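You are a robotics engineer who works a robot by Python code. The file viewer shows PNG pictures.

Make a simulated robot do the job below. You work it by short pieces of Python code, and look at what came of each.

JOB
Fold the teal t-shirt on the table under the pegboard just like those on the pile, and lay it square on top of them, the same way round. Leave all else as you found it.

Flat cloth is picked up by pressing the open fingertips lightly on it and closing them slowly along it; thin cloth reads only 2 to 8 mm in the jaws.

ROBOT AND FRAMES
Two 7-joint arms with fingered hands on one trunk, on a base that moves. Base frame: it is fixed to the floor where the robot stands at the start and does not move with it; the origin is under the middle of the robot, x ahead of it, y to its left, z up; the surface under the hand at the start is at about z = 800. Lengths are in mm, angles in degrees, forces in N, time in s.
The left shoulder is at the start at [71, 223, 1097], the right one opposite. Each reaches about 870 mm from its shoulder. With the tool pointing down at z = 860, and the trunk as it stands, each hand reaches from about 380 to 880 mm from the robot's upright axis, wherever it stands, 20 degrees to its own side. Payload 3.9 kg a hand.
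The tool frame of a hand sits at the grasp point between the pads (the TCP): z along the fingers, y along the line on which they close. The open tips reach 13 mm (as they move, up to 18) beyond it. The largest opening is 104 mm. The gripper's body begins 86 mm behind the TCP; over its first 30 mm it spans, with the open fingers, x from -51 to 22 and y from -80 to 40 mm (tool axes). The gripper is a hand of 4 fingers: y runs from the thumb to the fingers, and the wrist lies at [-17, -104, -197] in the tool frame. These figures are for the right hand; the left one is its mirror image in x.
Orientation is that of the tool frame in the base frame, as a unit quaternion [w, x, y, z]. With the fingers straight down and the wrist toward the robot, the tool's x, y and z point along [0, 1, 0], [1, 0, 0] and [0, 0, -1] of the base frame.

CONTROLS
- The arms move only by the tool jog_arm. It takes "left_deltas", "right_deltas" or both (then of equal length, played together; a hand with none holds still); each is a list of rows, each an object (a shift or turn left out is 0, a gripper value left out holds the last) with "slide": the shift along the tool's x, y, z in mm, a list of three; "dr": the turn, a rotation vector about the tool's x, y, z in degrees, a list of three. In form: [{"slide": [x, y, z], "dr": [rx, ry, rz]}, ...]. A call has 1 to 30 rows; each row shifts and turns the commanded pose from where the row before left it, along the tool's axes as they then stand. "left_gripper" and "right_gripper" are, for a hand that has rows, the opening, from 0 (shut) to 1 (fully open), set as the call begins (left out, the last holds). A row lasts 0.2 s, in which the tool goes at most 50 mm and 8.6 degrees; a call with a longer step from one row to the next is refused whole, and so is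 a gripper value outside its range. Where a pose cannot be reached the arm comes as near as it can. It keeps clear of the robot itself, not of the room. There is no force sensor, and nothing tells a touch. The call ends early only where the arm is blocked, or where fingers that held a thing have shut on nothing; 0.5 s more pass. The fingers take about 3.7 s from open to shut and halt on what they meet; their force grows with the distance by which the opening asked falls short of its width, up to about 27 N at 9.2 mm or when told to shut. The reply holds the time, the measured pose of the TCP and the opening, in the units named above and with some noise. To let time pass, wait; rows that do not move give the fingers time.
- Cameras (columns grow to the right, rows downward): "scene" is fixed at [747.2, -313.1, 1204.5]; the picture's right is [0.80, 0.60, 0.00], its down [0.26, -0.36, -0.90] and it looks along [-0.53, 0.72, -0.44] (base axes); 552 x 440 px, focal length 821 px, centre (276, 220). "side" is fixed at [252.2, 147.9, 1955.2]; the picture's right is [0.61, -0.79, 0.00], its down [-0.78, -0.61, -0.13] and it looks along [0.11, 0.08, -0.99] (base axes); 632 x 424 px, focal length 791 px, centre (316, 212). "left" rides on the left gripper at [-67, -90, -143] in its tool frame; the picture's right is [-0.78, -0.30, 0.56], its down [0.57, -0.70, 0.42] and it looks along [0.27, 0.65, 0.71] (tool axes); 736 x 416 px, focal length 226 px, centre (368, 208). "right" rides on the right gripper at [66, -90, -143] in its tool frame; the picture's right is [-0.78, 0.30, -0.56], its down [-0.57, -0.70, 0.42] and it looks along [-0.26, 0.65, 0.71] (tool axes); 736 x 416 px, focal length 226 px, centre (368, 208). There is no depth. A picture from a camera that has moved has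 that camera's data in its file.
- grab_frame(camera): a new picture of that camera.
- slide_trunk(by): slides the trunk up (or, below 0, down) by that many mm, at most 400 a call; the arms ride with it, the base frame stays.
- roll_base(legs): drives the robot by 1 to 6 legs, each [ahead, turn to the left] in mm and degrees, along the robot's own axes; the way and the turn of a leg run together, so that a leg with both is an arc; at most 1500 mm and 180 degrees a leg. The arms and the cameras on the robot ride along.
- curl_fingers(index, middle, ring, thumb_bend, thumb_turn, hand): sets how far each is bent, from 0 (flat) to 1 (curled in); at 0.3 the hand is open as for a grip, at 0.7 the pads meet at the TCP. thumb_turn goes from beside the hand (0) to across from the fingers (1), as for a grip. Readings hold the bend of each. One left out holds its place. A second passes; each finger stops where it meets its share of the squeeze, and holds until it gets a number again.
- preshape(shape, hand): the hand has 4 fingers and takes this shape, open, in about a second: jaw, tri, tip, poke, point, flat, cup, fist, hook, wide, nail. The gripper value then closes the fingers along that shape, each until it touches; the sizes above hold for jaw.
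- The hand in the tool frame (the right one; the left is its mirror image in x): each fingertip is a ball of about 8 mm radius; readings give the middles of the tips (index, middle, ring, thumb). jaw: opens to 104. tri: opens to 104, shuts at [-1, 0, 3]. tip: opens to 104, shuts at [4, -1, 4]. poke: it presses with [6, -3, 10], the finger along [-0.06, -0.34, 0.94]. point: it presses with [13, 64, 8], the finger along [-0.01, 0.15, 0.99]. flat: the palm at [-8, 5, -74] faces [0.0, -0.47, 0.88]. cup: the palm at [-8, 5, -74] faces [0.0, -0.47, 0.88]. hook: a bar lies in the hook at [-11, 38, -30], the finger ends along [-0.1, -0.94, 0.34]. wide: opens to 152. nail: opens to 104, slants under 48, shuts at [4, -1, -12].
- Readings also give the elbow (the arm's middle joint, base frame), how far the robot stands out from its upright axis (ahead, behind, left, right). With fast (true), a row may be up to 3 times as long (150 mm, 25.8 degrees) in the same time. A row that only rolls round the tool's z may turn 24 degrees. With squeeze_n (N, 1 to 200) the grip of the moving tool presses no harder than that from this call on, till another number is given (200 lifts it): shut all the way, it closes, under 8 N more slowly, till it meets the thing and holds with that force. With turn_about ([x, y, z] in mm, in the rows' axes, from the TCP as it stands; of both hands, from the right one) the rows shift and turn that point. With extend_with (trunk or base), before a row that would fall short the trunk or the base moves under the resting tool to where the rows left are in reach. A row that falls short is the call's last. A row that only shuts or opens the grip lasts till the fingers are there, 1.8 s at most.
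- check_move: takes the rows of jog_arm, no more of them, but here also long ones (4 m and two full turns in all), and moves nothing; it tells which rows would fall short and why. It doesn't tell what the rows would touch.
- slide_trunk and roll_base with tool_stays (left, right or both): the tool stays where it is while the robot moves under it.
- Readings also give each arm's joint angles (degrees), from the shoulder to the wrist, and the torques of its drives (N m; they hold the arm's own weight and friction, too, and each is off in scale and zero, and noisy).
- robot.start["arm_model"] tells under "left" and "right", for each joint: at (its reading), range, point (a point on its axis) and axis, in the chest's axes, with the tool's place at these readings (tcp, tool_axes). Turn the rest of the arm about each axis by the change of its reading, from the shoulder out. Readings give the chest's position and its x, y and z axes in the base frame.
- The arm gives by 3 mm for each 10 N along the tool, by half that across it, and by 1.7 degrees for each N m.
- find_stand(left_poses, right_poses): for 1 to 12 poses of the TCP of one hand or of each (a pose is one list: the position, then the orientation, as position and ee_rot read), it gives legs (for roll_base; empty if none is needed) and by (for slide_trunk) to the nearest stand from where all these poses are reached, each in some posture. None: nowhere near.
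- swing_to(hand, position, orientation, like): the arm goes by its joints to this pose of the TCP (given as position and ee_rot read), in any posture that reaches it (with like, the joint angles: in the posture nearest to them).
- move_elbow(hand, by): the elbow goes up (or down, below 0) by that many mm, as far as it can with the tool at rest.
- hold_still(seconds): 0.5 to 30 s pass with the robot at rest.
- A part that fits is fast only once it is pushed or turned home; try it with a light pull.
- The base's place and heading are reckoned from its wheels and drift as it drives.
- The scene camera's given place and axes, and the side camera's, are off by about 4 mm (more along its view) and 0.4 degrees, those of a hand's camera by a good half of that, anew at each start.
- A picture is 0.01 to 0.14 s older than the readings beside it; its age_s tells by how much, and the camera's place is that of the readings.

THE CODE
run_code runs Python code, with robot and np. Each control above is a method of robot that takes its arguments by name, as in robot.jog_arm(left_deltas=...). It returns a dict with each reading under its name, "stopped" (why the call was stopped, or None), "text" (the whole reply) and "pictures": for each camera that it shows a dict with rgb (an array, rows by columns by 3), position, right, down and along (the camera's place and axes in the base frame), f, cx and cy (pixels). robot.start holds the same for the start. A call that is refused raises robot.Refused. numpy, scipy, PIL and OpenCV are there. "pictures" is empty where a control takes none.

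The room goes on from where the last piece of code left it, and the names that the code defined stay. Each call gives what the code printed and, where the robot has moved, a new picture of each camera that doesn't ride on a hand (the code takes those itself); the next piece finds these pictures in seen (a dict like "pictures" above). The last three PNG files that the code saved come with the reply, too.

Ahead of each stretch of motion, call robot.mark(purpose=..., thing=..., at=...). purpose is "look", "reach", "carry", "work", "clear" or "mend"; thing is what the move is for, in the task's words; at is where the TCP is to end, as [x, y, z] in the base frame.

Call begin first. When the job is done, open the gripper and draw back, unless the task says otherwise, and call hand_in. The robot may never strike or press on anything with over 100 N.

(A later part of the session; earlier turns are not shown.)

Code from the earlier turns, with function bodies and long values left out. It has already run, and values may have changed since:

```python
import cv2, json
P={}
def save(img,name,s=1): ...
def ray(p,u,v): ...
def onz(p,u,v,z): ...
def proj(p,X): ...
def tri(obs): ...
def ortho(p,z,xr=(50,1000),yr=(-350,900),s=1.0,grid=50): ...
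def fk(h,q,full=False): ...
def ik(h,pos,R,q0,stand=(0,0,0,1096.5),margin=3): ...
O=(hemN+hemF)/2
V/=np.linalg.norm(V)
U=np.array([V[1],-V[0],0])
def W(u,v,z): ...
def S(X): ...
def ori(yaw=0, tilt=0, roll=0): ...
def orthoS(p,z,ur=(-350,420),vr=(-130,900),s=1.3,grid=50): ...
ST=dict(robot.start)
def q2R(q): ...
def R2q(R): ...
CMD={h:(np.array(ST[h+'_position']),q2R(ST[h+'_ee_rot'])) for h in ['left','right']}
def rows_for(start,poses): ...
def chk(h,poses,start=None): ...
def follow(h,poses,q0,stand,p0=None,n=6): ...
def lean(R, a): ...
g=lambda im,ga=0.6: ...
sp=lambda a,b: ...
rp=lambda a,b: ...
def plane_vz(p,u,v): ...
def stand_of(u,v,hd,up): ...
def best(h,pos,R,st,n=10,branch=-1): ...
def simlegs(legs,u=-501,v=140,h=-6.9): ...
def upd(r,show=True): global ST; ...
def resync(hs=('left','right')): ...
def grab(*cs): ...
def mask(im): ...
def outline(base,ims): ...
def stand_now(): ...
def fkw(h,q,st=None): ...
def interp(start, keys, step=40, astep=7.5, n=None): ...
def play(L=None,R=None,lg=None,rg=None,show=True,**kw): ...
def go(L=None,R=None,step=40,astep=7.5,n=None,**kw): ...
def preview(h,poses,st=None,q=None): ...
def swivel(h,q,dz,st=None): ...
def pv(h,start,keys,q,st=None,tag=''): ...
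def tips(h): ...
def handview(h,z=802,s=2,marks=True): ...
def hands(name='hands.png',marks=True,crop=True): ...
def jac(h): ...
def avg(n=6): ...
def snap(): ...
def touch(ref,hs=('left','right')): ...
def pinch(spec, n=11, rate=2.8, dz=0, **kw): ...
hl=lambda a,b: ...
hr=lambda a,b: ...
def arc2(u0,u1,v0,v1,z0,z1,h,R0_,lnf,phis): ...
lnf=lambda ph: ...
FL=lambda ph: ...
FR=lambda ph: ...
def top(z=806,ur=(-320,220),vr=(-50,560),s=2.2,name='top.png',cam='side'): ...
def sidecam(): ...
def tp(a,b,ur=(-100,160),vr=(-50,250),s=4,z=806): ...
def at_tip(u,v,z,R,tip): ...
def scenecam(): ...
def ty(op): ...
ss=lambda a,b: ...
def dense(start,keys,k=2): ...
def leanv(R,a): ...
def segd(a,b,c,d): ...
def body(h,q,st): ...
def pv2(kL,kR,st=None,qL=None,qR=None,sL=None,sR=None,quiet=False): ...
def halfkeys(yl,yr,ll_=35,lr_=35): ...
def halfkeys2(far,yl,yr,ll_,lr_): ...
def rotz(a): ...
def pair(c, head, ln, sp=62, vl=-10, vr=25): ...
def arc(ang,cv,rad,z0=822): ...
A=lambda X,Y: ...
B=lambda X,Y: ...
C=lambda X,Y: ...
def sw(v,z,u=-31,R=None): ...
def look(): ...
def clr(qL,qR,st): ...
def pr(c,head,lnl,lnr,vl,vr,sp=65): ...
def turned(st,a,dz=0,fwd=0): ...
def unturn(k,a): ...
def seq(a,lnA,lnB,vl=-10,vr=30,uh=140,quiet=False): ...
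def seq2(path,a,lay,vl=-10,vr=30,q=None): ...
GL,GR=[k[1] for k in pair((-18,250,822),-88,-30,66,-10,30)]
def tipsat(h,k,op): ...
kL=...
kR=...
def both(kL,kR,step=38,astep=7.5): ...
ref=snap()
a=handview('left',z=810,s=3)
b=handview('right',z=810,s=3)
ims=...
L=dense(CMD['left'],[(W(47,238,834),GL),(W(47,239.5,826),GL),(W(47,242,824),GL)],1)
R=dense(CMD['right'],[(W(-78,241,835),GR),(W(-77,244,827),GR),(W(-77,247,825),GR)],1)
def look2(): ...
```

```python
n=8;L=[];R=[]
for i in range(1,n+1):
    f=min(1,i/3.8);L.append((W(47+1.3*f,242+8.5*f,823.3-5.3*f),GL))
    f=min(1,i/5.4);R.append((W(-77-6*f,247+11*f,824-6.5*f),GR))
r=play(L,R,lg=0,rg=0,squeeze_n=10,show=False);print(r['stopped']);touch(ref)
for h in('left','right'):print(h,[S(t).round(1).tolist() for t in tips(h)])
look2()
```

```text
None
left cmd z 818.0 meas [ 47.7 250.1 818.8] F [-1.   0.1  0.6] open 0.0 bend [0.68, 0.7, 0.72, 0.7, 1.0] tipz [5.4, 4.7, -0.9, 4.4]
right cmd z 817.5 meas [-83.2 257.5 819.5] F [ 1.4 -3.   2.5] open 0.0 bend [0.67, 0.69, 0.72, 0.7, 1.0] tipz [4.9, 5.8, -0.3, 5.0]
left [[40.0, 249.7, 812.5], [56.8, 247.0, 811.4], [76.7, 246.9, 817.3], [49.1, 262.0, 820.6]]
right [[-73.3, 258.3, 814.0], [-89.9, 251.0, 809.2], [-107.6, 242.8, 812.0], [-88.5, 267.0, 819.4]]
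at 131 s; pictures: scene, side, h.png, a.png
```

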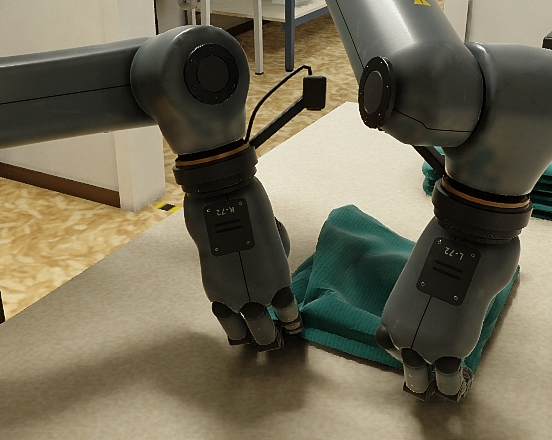

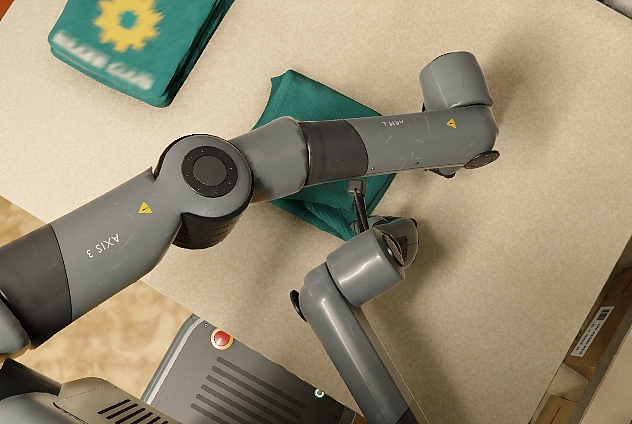

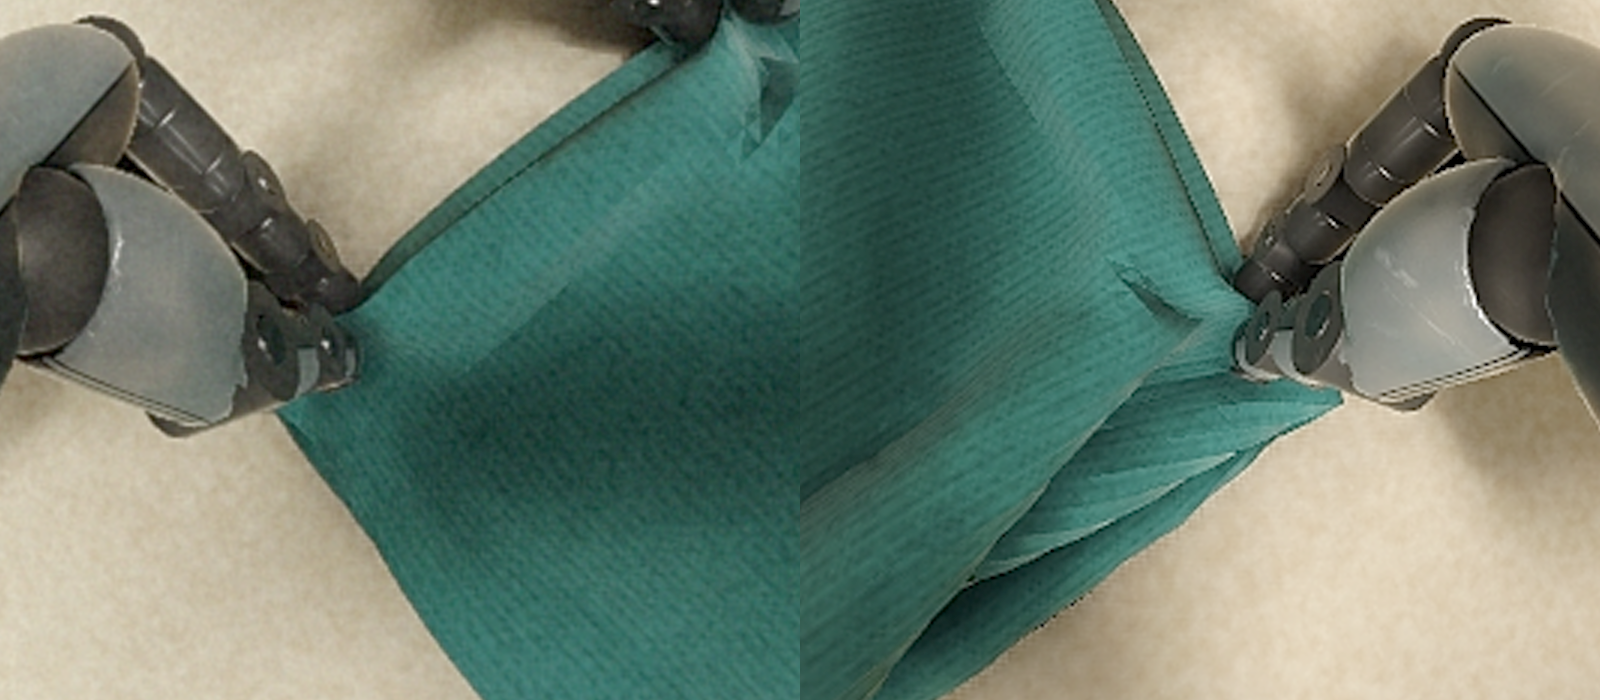

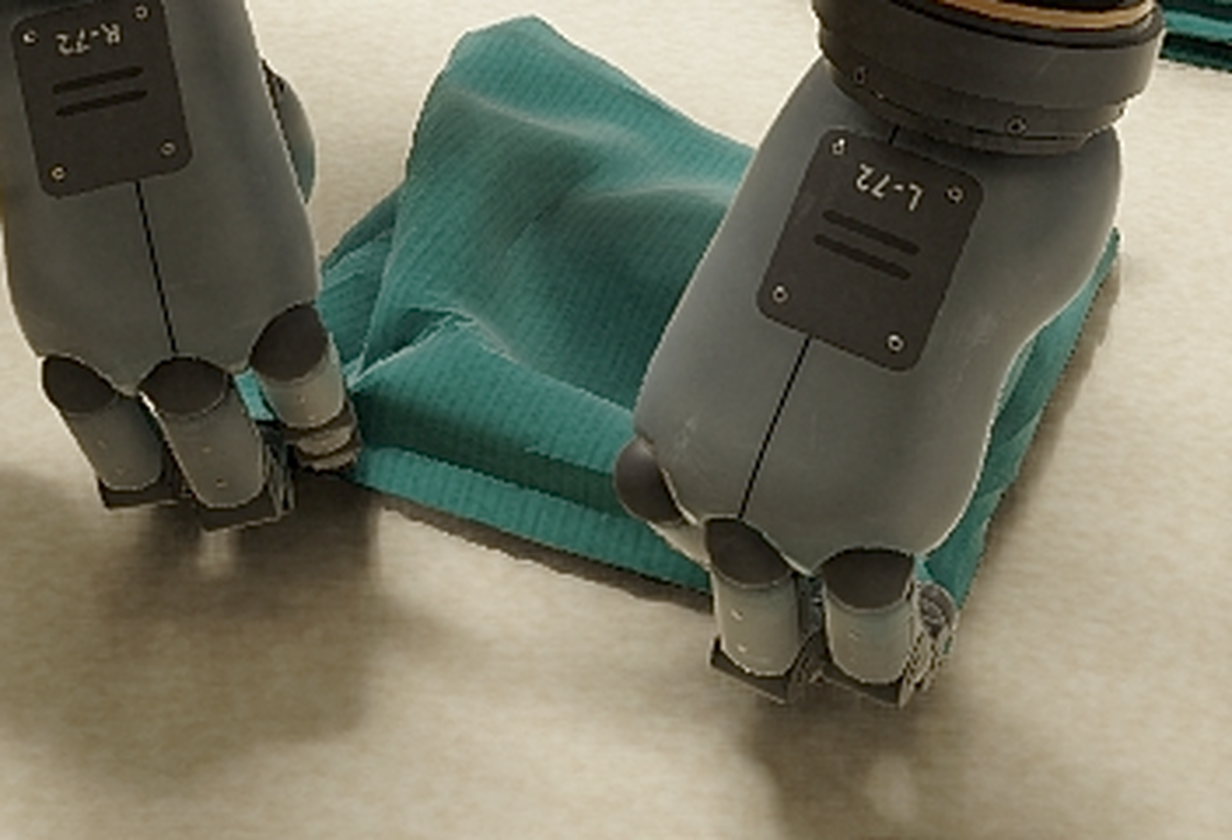

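```python
robot.mark(purpose="carry",thing="folded teal t-shirt onto the pile",at=list(map(float,W(-88,634,876))))
L=dense(CMD['left'],[(W(48.5,253,835),GL),(W(50,263,875),GL)],2);R=dense(CMD['right'],[(W(-83,260,834),GR),(W(-81.5,270,874),GR)],2)
play(L,R);look2()
```

```text
t 132.5 stopped None
left uvz [ 49.6 263.3 874.7] open 0.0 q [69.5, 11.0, -82.6, 56.0, 85.7, -68.9, -41.4] elbow [-158.  475. 1220.]
right uvz [-81.5 269.5 875.8] open 0.0 q [9.6, 22.7, -54.8, 112.8, 4.1, -92.5, 124.5] elbow [-361.  -31. 1047.]
at 133 s; pictures: scene, side, h.png, a.png
```

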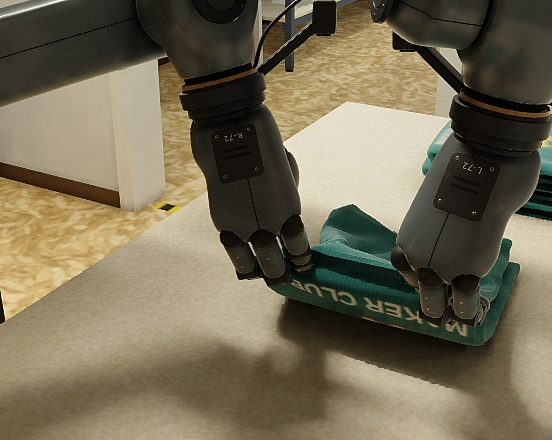

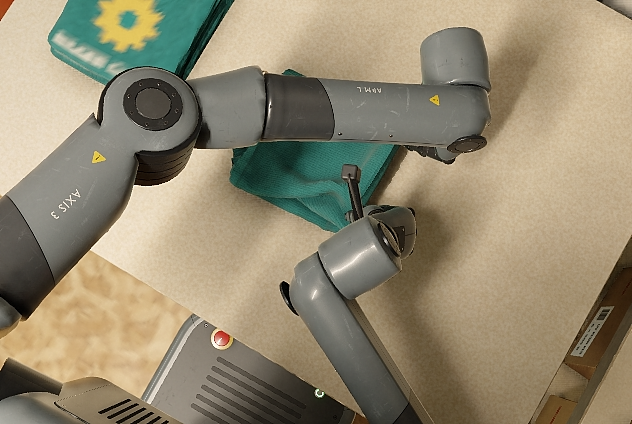

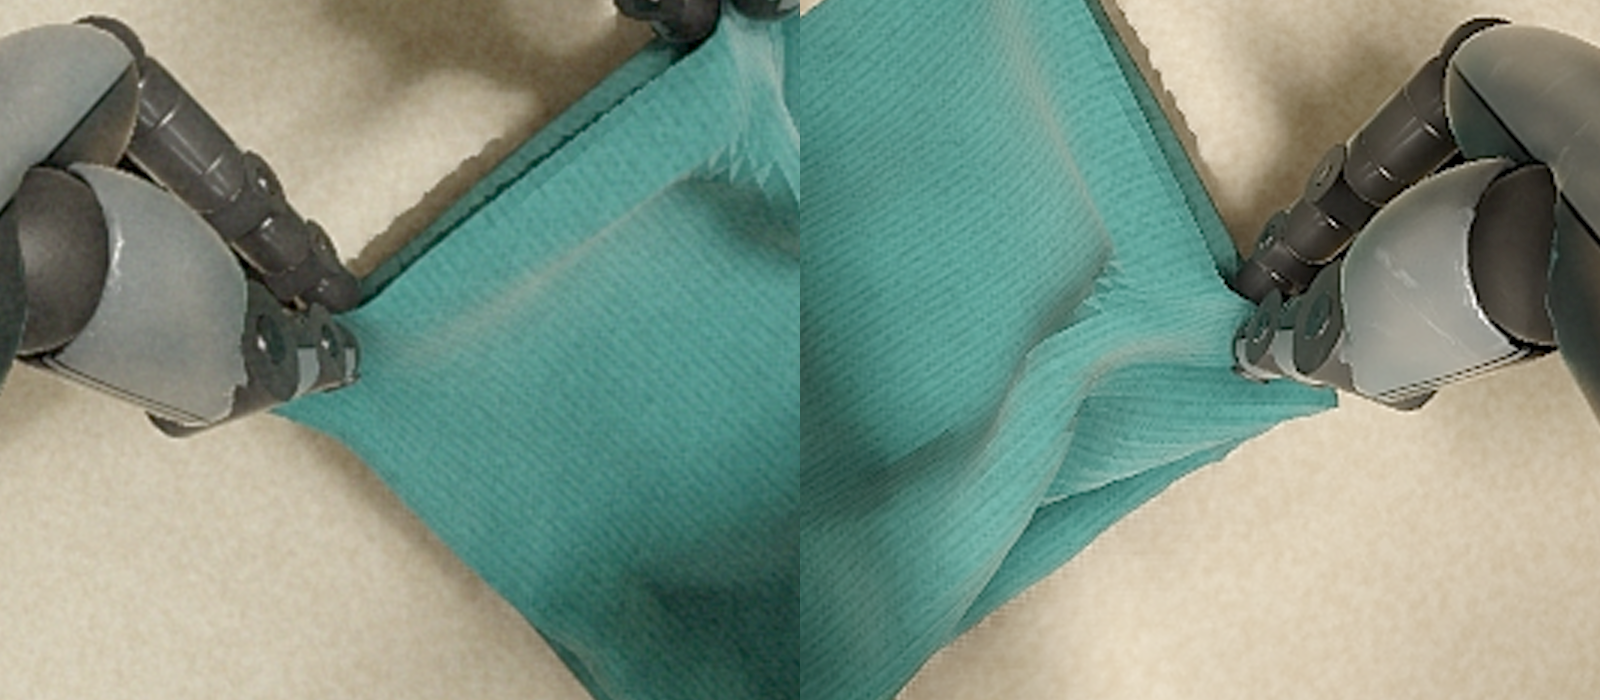

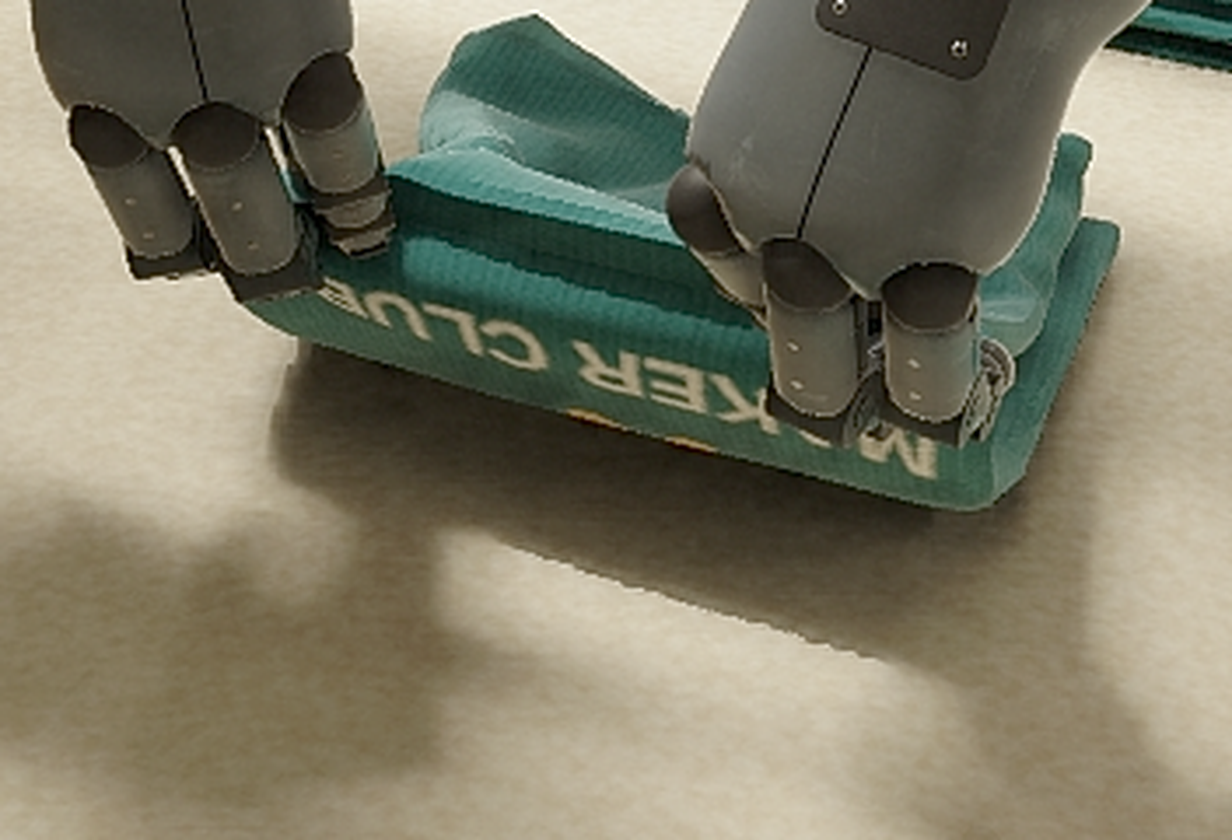

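```python
grab('side','scene','left','right')
a=g(orthoS(sidecam(),849,(-120,40),(590,820),4,10),0.8)
b=np.hstack([g(orthoS(P[h],865,(-120,90),(230,330),3.05,10),0.7) for h in('left','right')])
save(np.hstack([a,cv2.resize(b,(b.shape[1],a.shape[0]))]),'o.png')
# scene picture rectified onto vertical planes v=const
def vplane(p,v,ur,zr,s=5):
    us=np.arange(ur[0],ur[1],1/s);zs=np.arange(zr[1],zr[0],-1/s);Uu,Z=np.meshgrid(us,zs)
    Wd=O+Uu[...,None]*U+v*V+Z[...,None]*np.array([0,0,1.]);uv=proj(p,Wd).astype(np.float32)
    im=cv2.remap(np.ascontiguousarray(p['rgb']),uv[...,0],uv[...,1],cv2.INTER_CUBIC);im=g(im,0.7).copy()
    for z in range(int(np.ceil(zr[0]/10)*10),zr[1],10):
        r=int((zr[1]-z)*s);cv2.line(im,(0,r),(14,r),(255,0,0),1);cv2.putText(im,str(z),(16,r+4),0,0.4,(255,0,0),1)
    for u in range(int(np.ceil(ur[0]/20)*20),ur[1],20):cv2.putText(im,str(u),(int((u-ur[0])*s)-8,12),0,0.4,(255,0,0),1)
    return im
save(vplane(scenecam(),262,(-130,100),(800,910),6),'v.png')
```

```text
at 133 s; pictures: o.png, v.png
```

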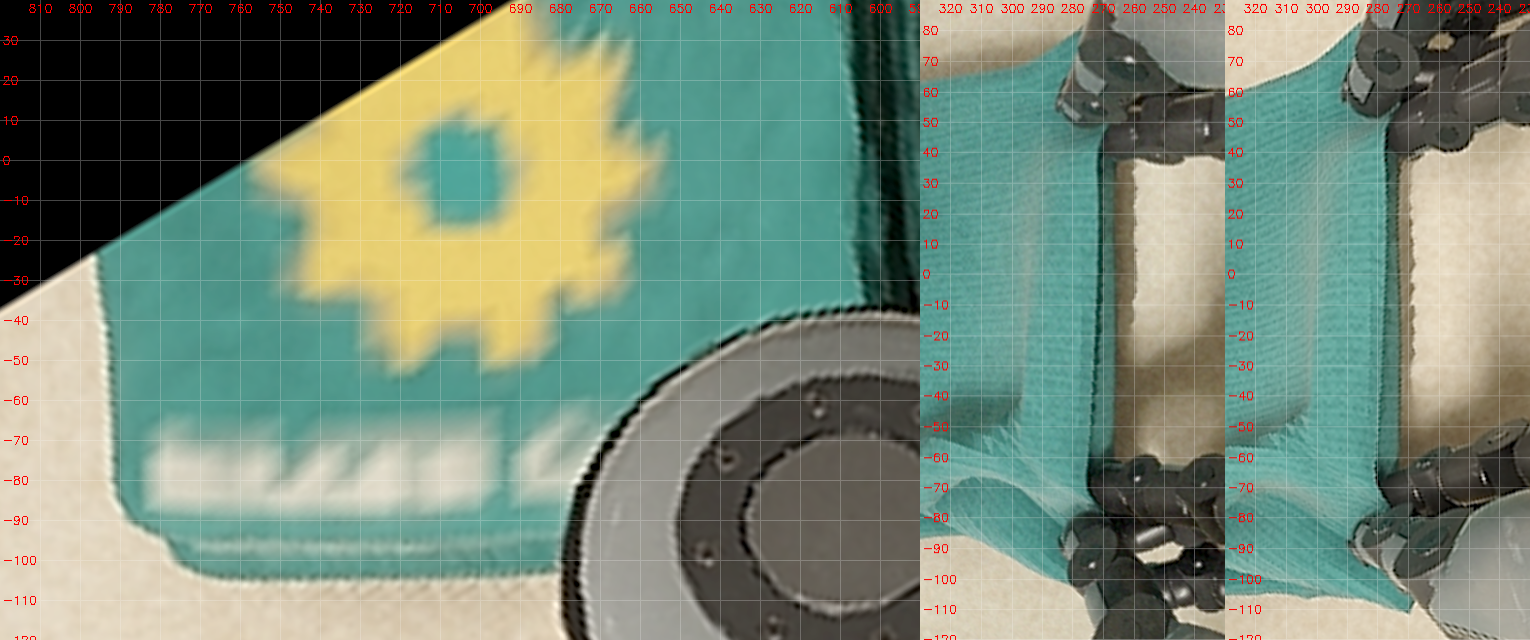

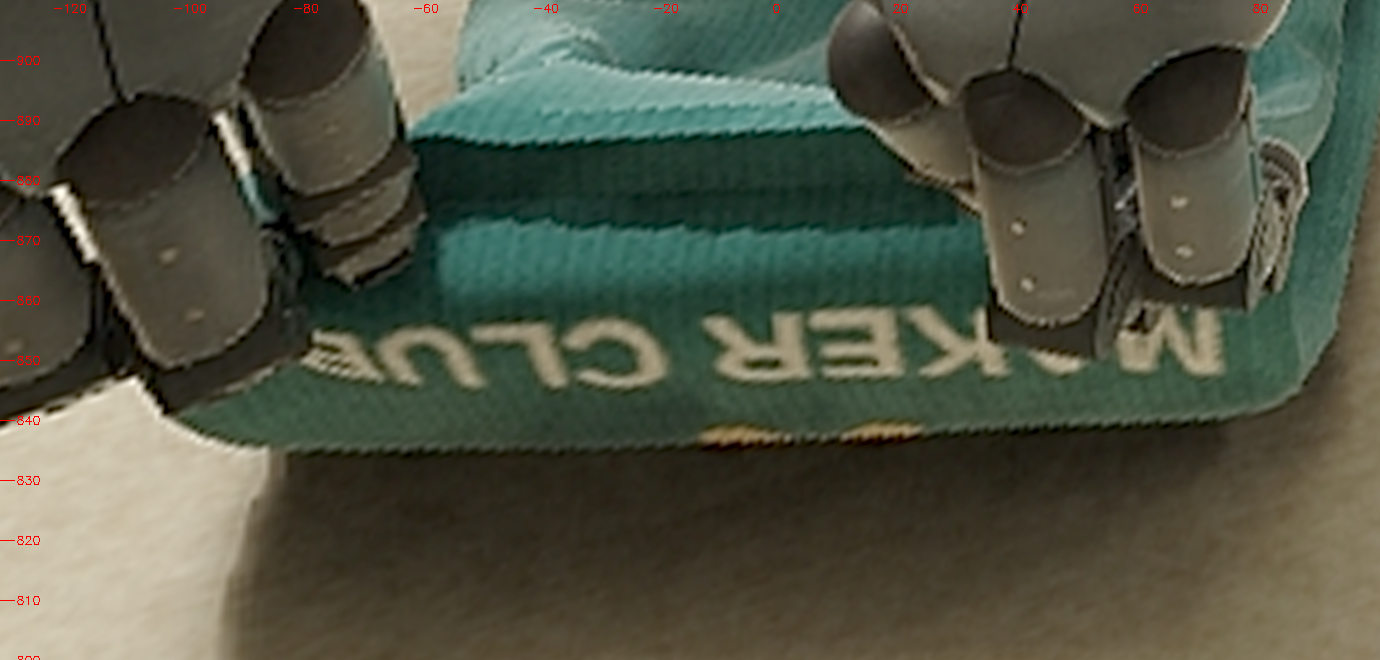

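```python
st=stand_now();qL0=np.array(ST['left_joint angles']);qR0=np.array(ST['right_joint angles'])
path=[(-8,280,925,-86,-27),(25,298,985,-73,-14),(75,320,1040,-54,8),(125,345,1095,-39,28),(170,370,1145,-28,42)]
ks=[pair(p[:3],p[3],p[4],65.5,-10,30) for p in path]
pv2([k[0] for k in ks],[k[1] for k in ks])
L,R=both([k[0] for k in ks],[k[1] for k in ks],30,7);print(len(L),[round(np.linalg.norm(a[0]-b[0])) for a,b in zip(L,R)])
print(robot.check_move(left_deltas=rows_for(CMD['left'],L),right_deltas=rows_for(CMD['right'],R))['text'][:300])
```

```text
[ 57. 285. 925.] [-73. 275. 925.] err 0 0 marg (44, 6) (12, 6) clear 30 elL [-151.  523. 1243.] elR [-336.  -19. 1051.] minv -26
[ 88. 317. 985.] [-38. 279. 985.] err 0 0 marg (50, 6) (3, 6) clear 30 elL [-163.  594. 1259.] elR [-247.  -16. 1098.] minv -16
[ 128.  358. 1040.] [  22.  282. 1040.] err 0 0 marg (51, 4) (3, 6) clear 29 elL [-211.  675. 1255.] elR [-173.   -8. 1178.] minv -19
[ 166.  396. 1095.] [  84.  294. 1095.] err 0 0 marg (42, 4) (11, 6) clear 29 elL [-256.  714. 1242.] elR [-145.    2. 1232.] minv -4
[ 201.  428. 1145.] [ 139.  312. 1145.] err 0 0 marg (43, 4) (23, 6) clear 30 elL [-281.  701. 1181.] elR [-134.    5. 1269.] minv 4
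17 [131, 131, 130, 130, 131, 130, 129, 129, 130, 131, 130, 130, 130, 131, 130, 130, 131]
every row is in reach
left fingertips at the last pose, as now bent (base frame): [[665.0, 361.0, 1143.0], [673.0, 377.0, 1145.0], [676.0, 396.0, 1148.0], [658.0, 374.0, 1134.0]]
right fingertips at the last pose, as now bent (base frame): [[624.0, 254.0, 1145.0], [624.0, 237.0, 1151.0], [617.0, 220
at 133 s; pictures: scene, side
```

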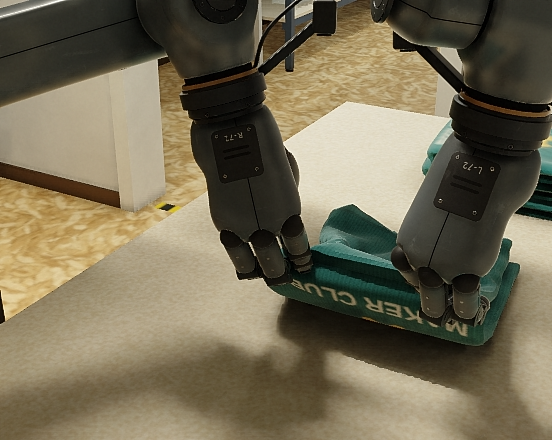

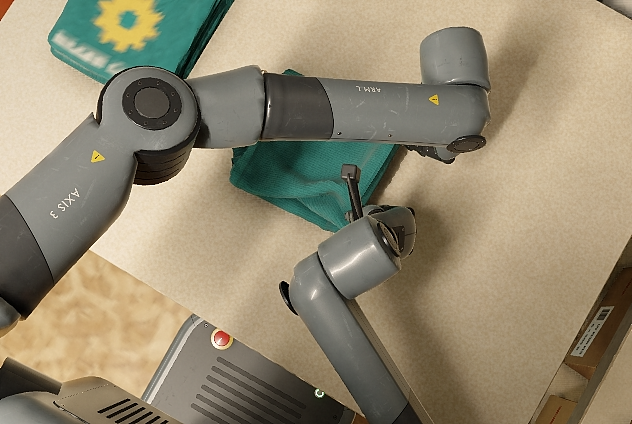

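```python
print({h:S(CMD[h][0]).round(1) for h in CMD})
path=[(-8,275,915,-85,-28),(28,282,970,-71,-15),(78,302,1025,-53,9),(128,337,1085,-38,30),(170,370,1145,-28,42)]
ks=[pair(p[:3],p[3],p[4],65.5,-10,30) for p in path]
pv2([k[0] for k in ks],[k[1] for k in ks])
L,R=both([k[0] for k in ks],[k[1] for k in ks],28,6.5)
play(L,R)
grab('left','right','scene','side')
save(g(np.vstack([handview('left',marks=False),handview('right',marks=False)]),0.8),'h.png')
```

```text
{'left': array([ 50., 263., 875.]), 'right': array([-81.5, 270. , 874. ])}
[ 57. 281. 915.] [-73. 269. 915.] err 0 0 marg (42, 2) (15, 6) clear 30 elL [-152.  513. 1239.] elR [-342.  -28. 1052.] minv -31
[ 90. 303. 970.] [-34. 261. 970.] err 0 0 marg (51, 6) (6, 6) clear 30 elL [-160.  578. 1253.] elR [-275.  -22. 1080.] minv -26
[ 130.  341. 1025.] [  26.  263. 1025.] err 0 0 marg (52, 4) (5, 6) clear 29 elL [-207.  666. 1245.] elR [-206.  -10. 1135.] minv -19
[ 168.  389. 1085.] [  88.  285. 1085.] err 0 0 marg (43, 4) (13, 6) clear 29 elL [-259.  709. 1224.] elR [-166.   -0. 1186.] minv -7
[ 201.  428. 1145.] [ 139.  312. 1145.] err 0 0 marg (43, 4) (23, 6) clear 30 elL [-281.  701. 1181.] elR [-147.    7. 1225.] minv 3
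t 136.7 stopped None
left uvz [ 201.1  428.7 1144.5] open 0.0 q [36.0, 53.8, -39.7, 100.6, 43.1, -16.5, 14.4] elbow [-280.  707. 1193.]
right uvz [ 140.   312.6 1146.7] open 0.0 q [65.3, 28.2, -76.7, 97.1, -6.4, -91.2, 76.8] elbow [-146.    7. 1228.]
at 137 s; pictures: scene, side, h.png
```

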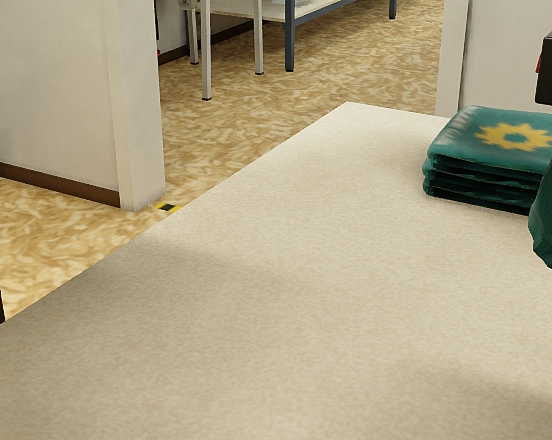

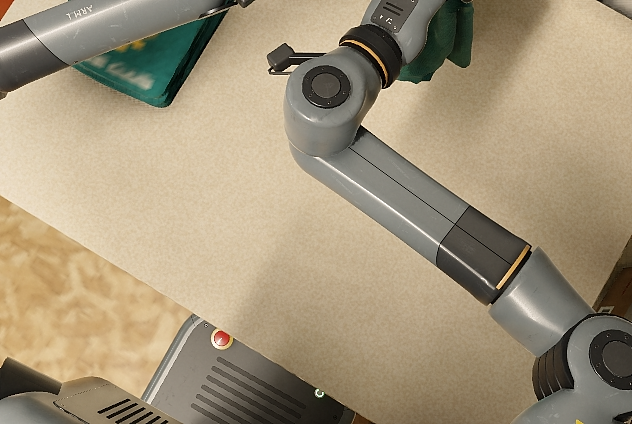

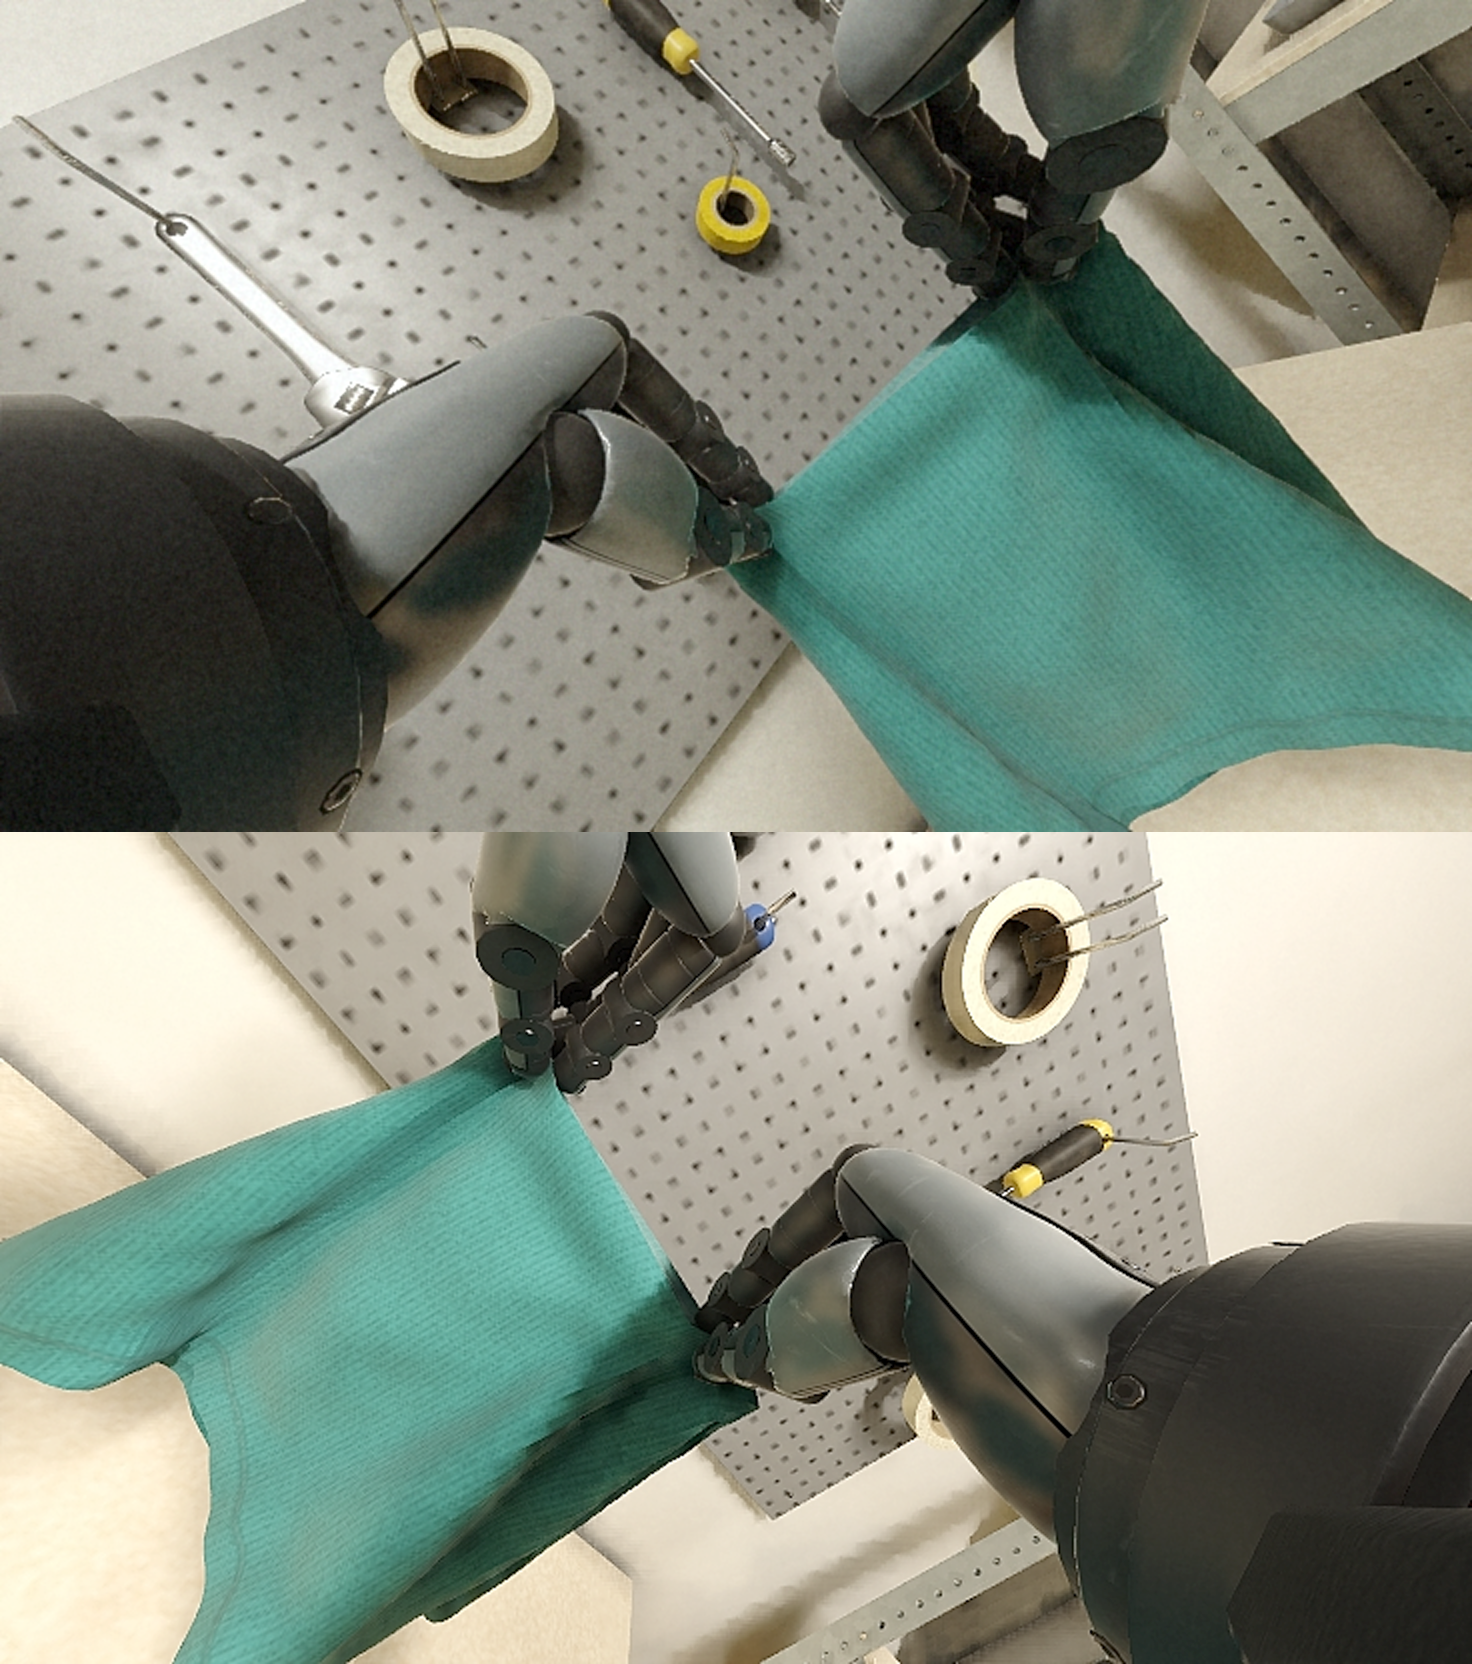

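```python
a=cv2.resize(g(P['side']['rgb'][0:110,370:500],0.6),None,fx=7,fy=7,interpolation=cv2.INTER_CUBIC)
b=cv2.resize(g(P['scene']['rgb'][140:294,490:552],0.6),None,fx=5,fy=5,interpolation=cv2.INTER_CUBIC)
save(np.hstack([a,b]),'a.png')
for h in('left','right'):print(h,S(P[h]['position']).round())
def plane_view(p,c,head,wr=(-140,140),zr=(830,1170),off=0,s=2.4):
    Rh=rotz(head);ws=np.arange(wr[1],wr[0],-1/s);zs=np.arange(zr[1],zr[0],-1/s);Ww,Z=np.meshgrid(ws,zs)
    c0=W(c[0],c[1],0)+Rh@U*off
    Wd=c0+Ww[...,None]*(Rh@V)+Z[...,None]*np.array([0,0,1.]);uv=proj(p,Wd).astype(np.float32)
    w=(Wd-np.array(p['position']))@np.array(p['along']);uv[w<=0]=-100
    im=g(cv2.remap(np.ascontiguousarray(p['rgb']),uv[...,0],uv[...,1],cv2.INTER_CUBIC),0.7).copy()
    for z in range(int(np.ceil(zr[0]/20)*20),zr[1],20):
        r=int((zr[1]-z)*s);cv2.line(im,(0,r),(10,r),(255,0,0),1);cv2.putText(im,str(z),(12,r+4),0,0.4,(255,0,0),1)
    for x in range(int(np.ceil(wr[0]/20)*20),wr[1],20):cv2.putText(im,str(x),(int((wr[1]-x)*s)-8,12),0,0.35,(255,0,0),1)
    return im
save(np.hstack([plane_view(P[h],(170,370),-28,off=5) for h in('left','right')]),'o.png')
```

```text
left [  28.  464. 1184.]
right [ -12.  406. 1179.]
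at 137 s; pictures: a.png, o.png
```

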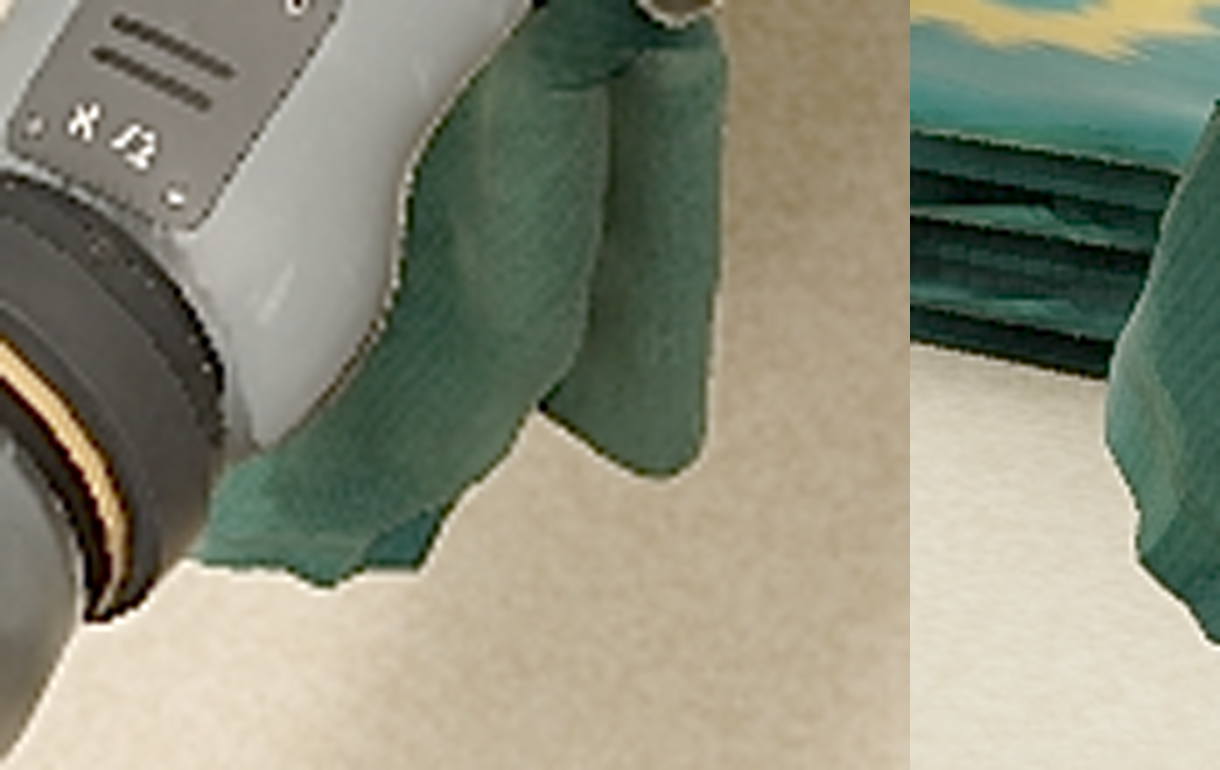

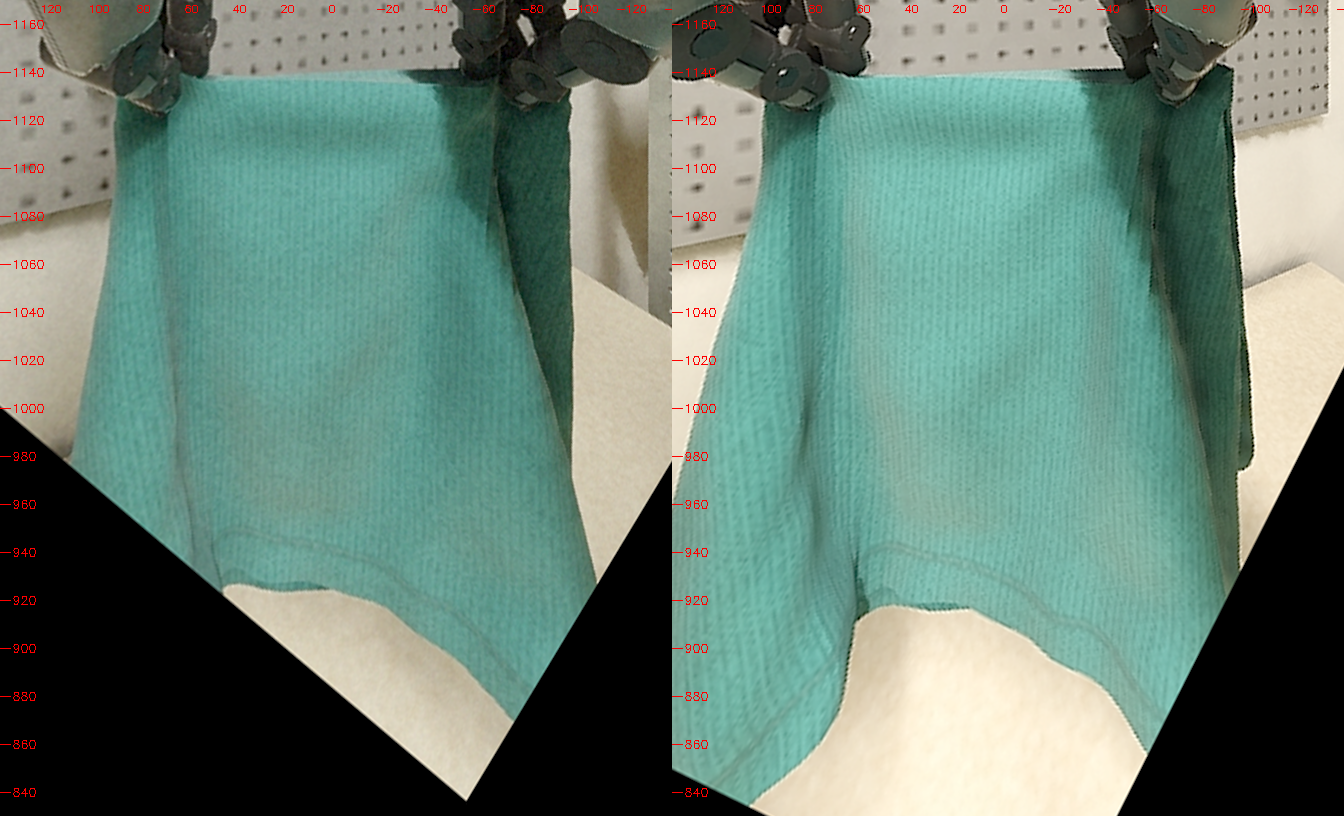

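```python
def loc(X,c=(170,370),head=-28):
    d=rotz(-head)@(X-W(c[0],c[1],0));return np.array([d@U,d@V,X[2]]).round()
sc_=scenecam();sd_=sidecam()
for nm,px in(('sc a',(530,226)),('sc b',(535,251)),('sc c',(551,268))):
    print(nm,[loc(onz(sc_,*px,z)).tolist() for z in(940,920,900)])
for nm,px in(('side hem corner',(417,83.6)),('side hem l',(398,80)),('side flap',(430,81)),('side shoulder',(465,68)),('side neck',(447,58))):
    print(nm,[loc(onz(sd_,*px,z)).tolist() for z in(940,920,900)])
for nm,obs in(('shoulder',[(sd_,465,68),(P['right'],435/2,(1620-832)/2)]),('hem valley',[(P['left'],1135/2,815/2),(P['right'],165/2,(1362-832)/2)]),('hem mid',[(P['left'],1215/2,772/2),(P['right'],207/2,(1440-832)/2)])):
    X,e=tri(obs);print(nm,loc(X),e)
print('r left corner',[loc(onz(P['right'],40,(1388-832)/2,z)).tolist() for z in(940,920,900)])
```

```text
sc a [[-18.0, -107.0, 940.0], [-44.0, -74.0, 920.0], [-71.0, -41.0, 900.0]]
sc b [[10.0, -133.0, 940.0], [-14.0, -102.0, 920.0], [-38.0, -71.0, 900.0]]
sc c [[32.0, -143.0, 940.0], [9.0, -112.0, 920.0], [-13.0, -82.0, 900.0]]
side hem corner [[-24.0, -102.0, 940.0], [-18.0, -98.0, 920.0], [-13.0, -95.0, 900.0]]
side hem l [[-43.0, -85.0, 940.0], [-38.0, -81.0, 920.0], [-33.0, -77.0, 900.0]]
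side flap [[-7.0, -108.0, 940.0], [-1.0, -104.0, 920.0], [5.0, -101.0, 900.0]]
side shoulder [[42.0, -117.0, 940.0], [49.0, -113.0, 920.0], [56.0, -110.0, 900.0]]
side neck [[29.0, -93.0, 940.0], [36.0, -89.0, 920.0], [42.0, -85.0, 900.0]]
shoulder [  47. -113.  929.] [array([ 0.2, -1.6]), array([-0.6,  2.6])]
hem valley [-30.  37. 973.] [array([5.8, 7. ]), array([ 8.3, -2.3])]
hem mid [-24.   6. 963.] [array([3.9, 4.1]), array([ 4.8, -1.7])]
r left corner [[-37.0, 45.0, 940.0], [-25.0, 53.0, 920.0], [-13.0, 61.0, 900.0]]
at 137 s; pictures: none, as the robot has not moved
```

```python
r=robot.roll_base(legs=[[0,30]]);upd(r);resync()
print(ST['robot x, y, heading'],ST['chest position'])
grab('left','right','scene','side')
save(g(np.vstack([handview('left',marks=False),handview('right',marks=False)]),0.8),'h.png')
```

```text
t 139.9 stopped None
left uvz [  32.5  759.6 1144.4] open 0.0 q [36.1, 53.6, -39.7, 100.5, 43.0, -16.5, 14.3] elbow [-525.  765. 1192.]
right uvz [  36.   628.5 1146.2] open 0.0 q [65.2, 28.2, -76.5, 97.2, -6.5, -91.2, 76.8] elbow [ -62.  222. 1227.]
[-24.1, 130.9, 38.1] [-23.3, 132.0, 1317.6]
at 140 s; pictures: scene, side, h.png
```

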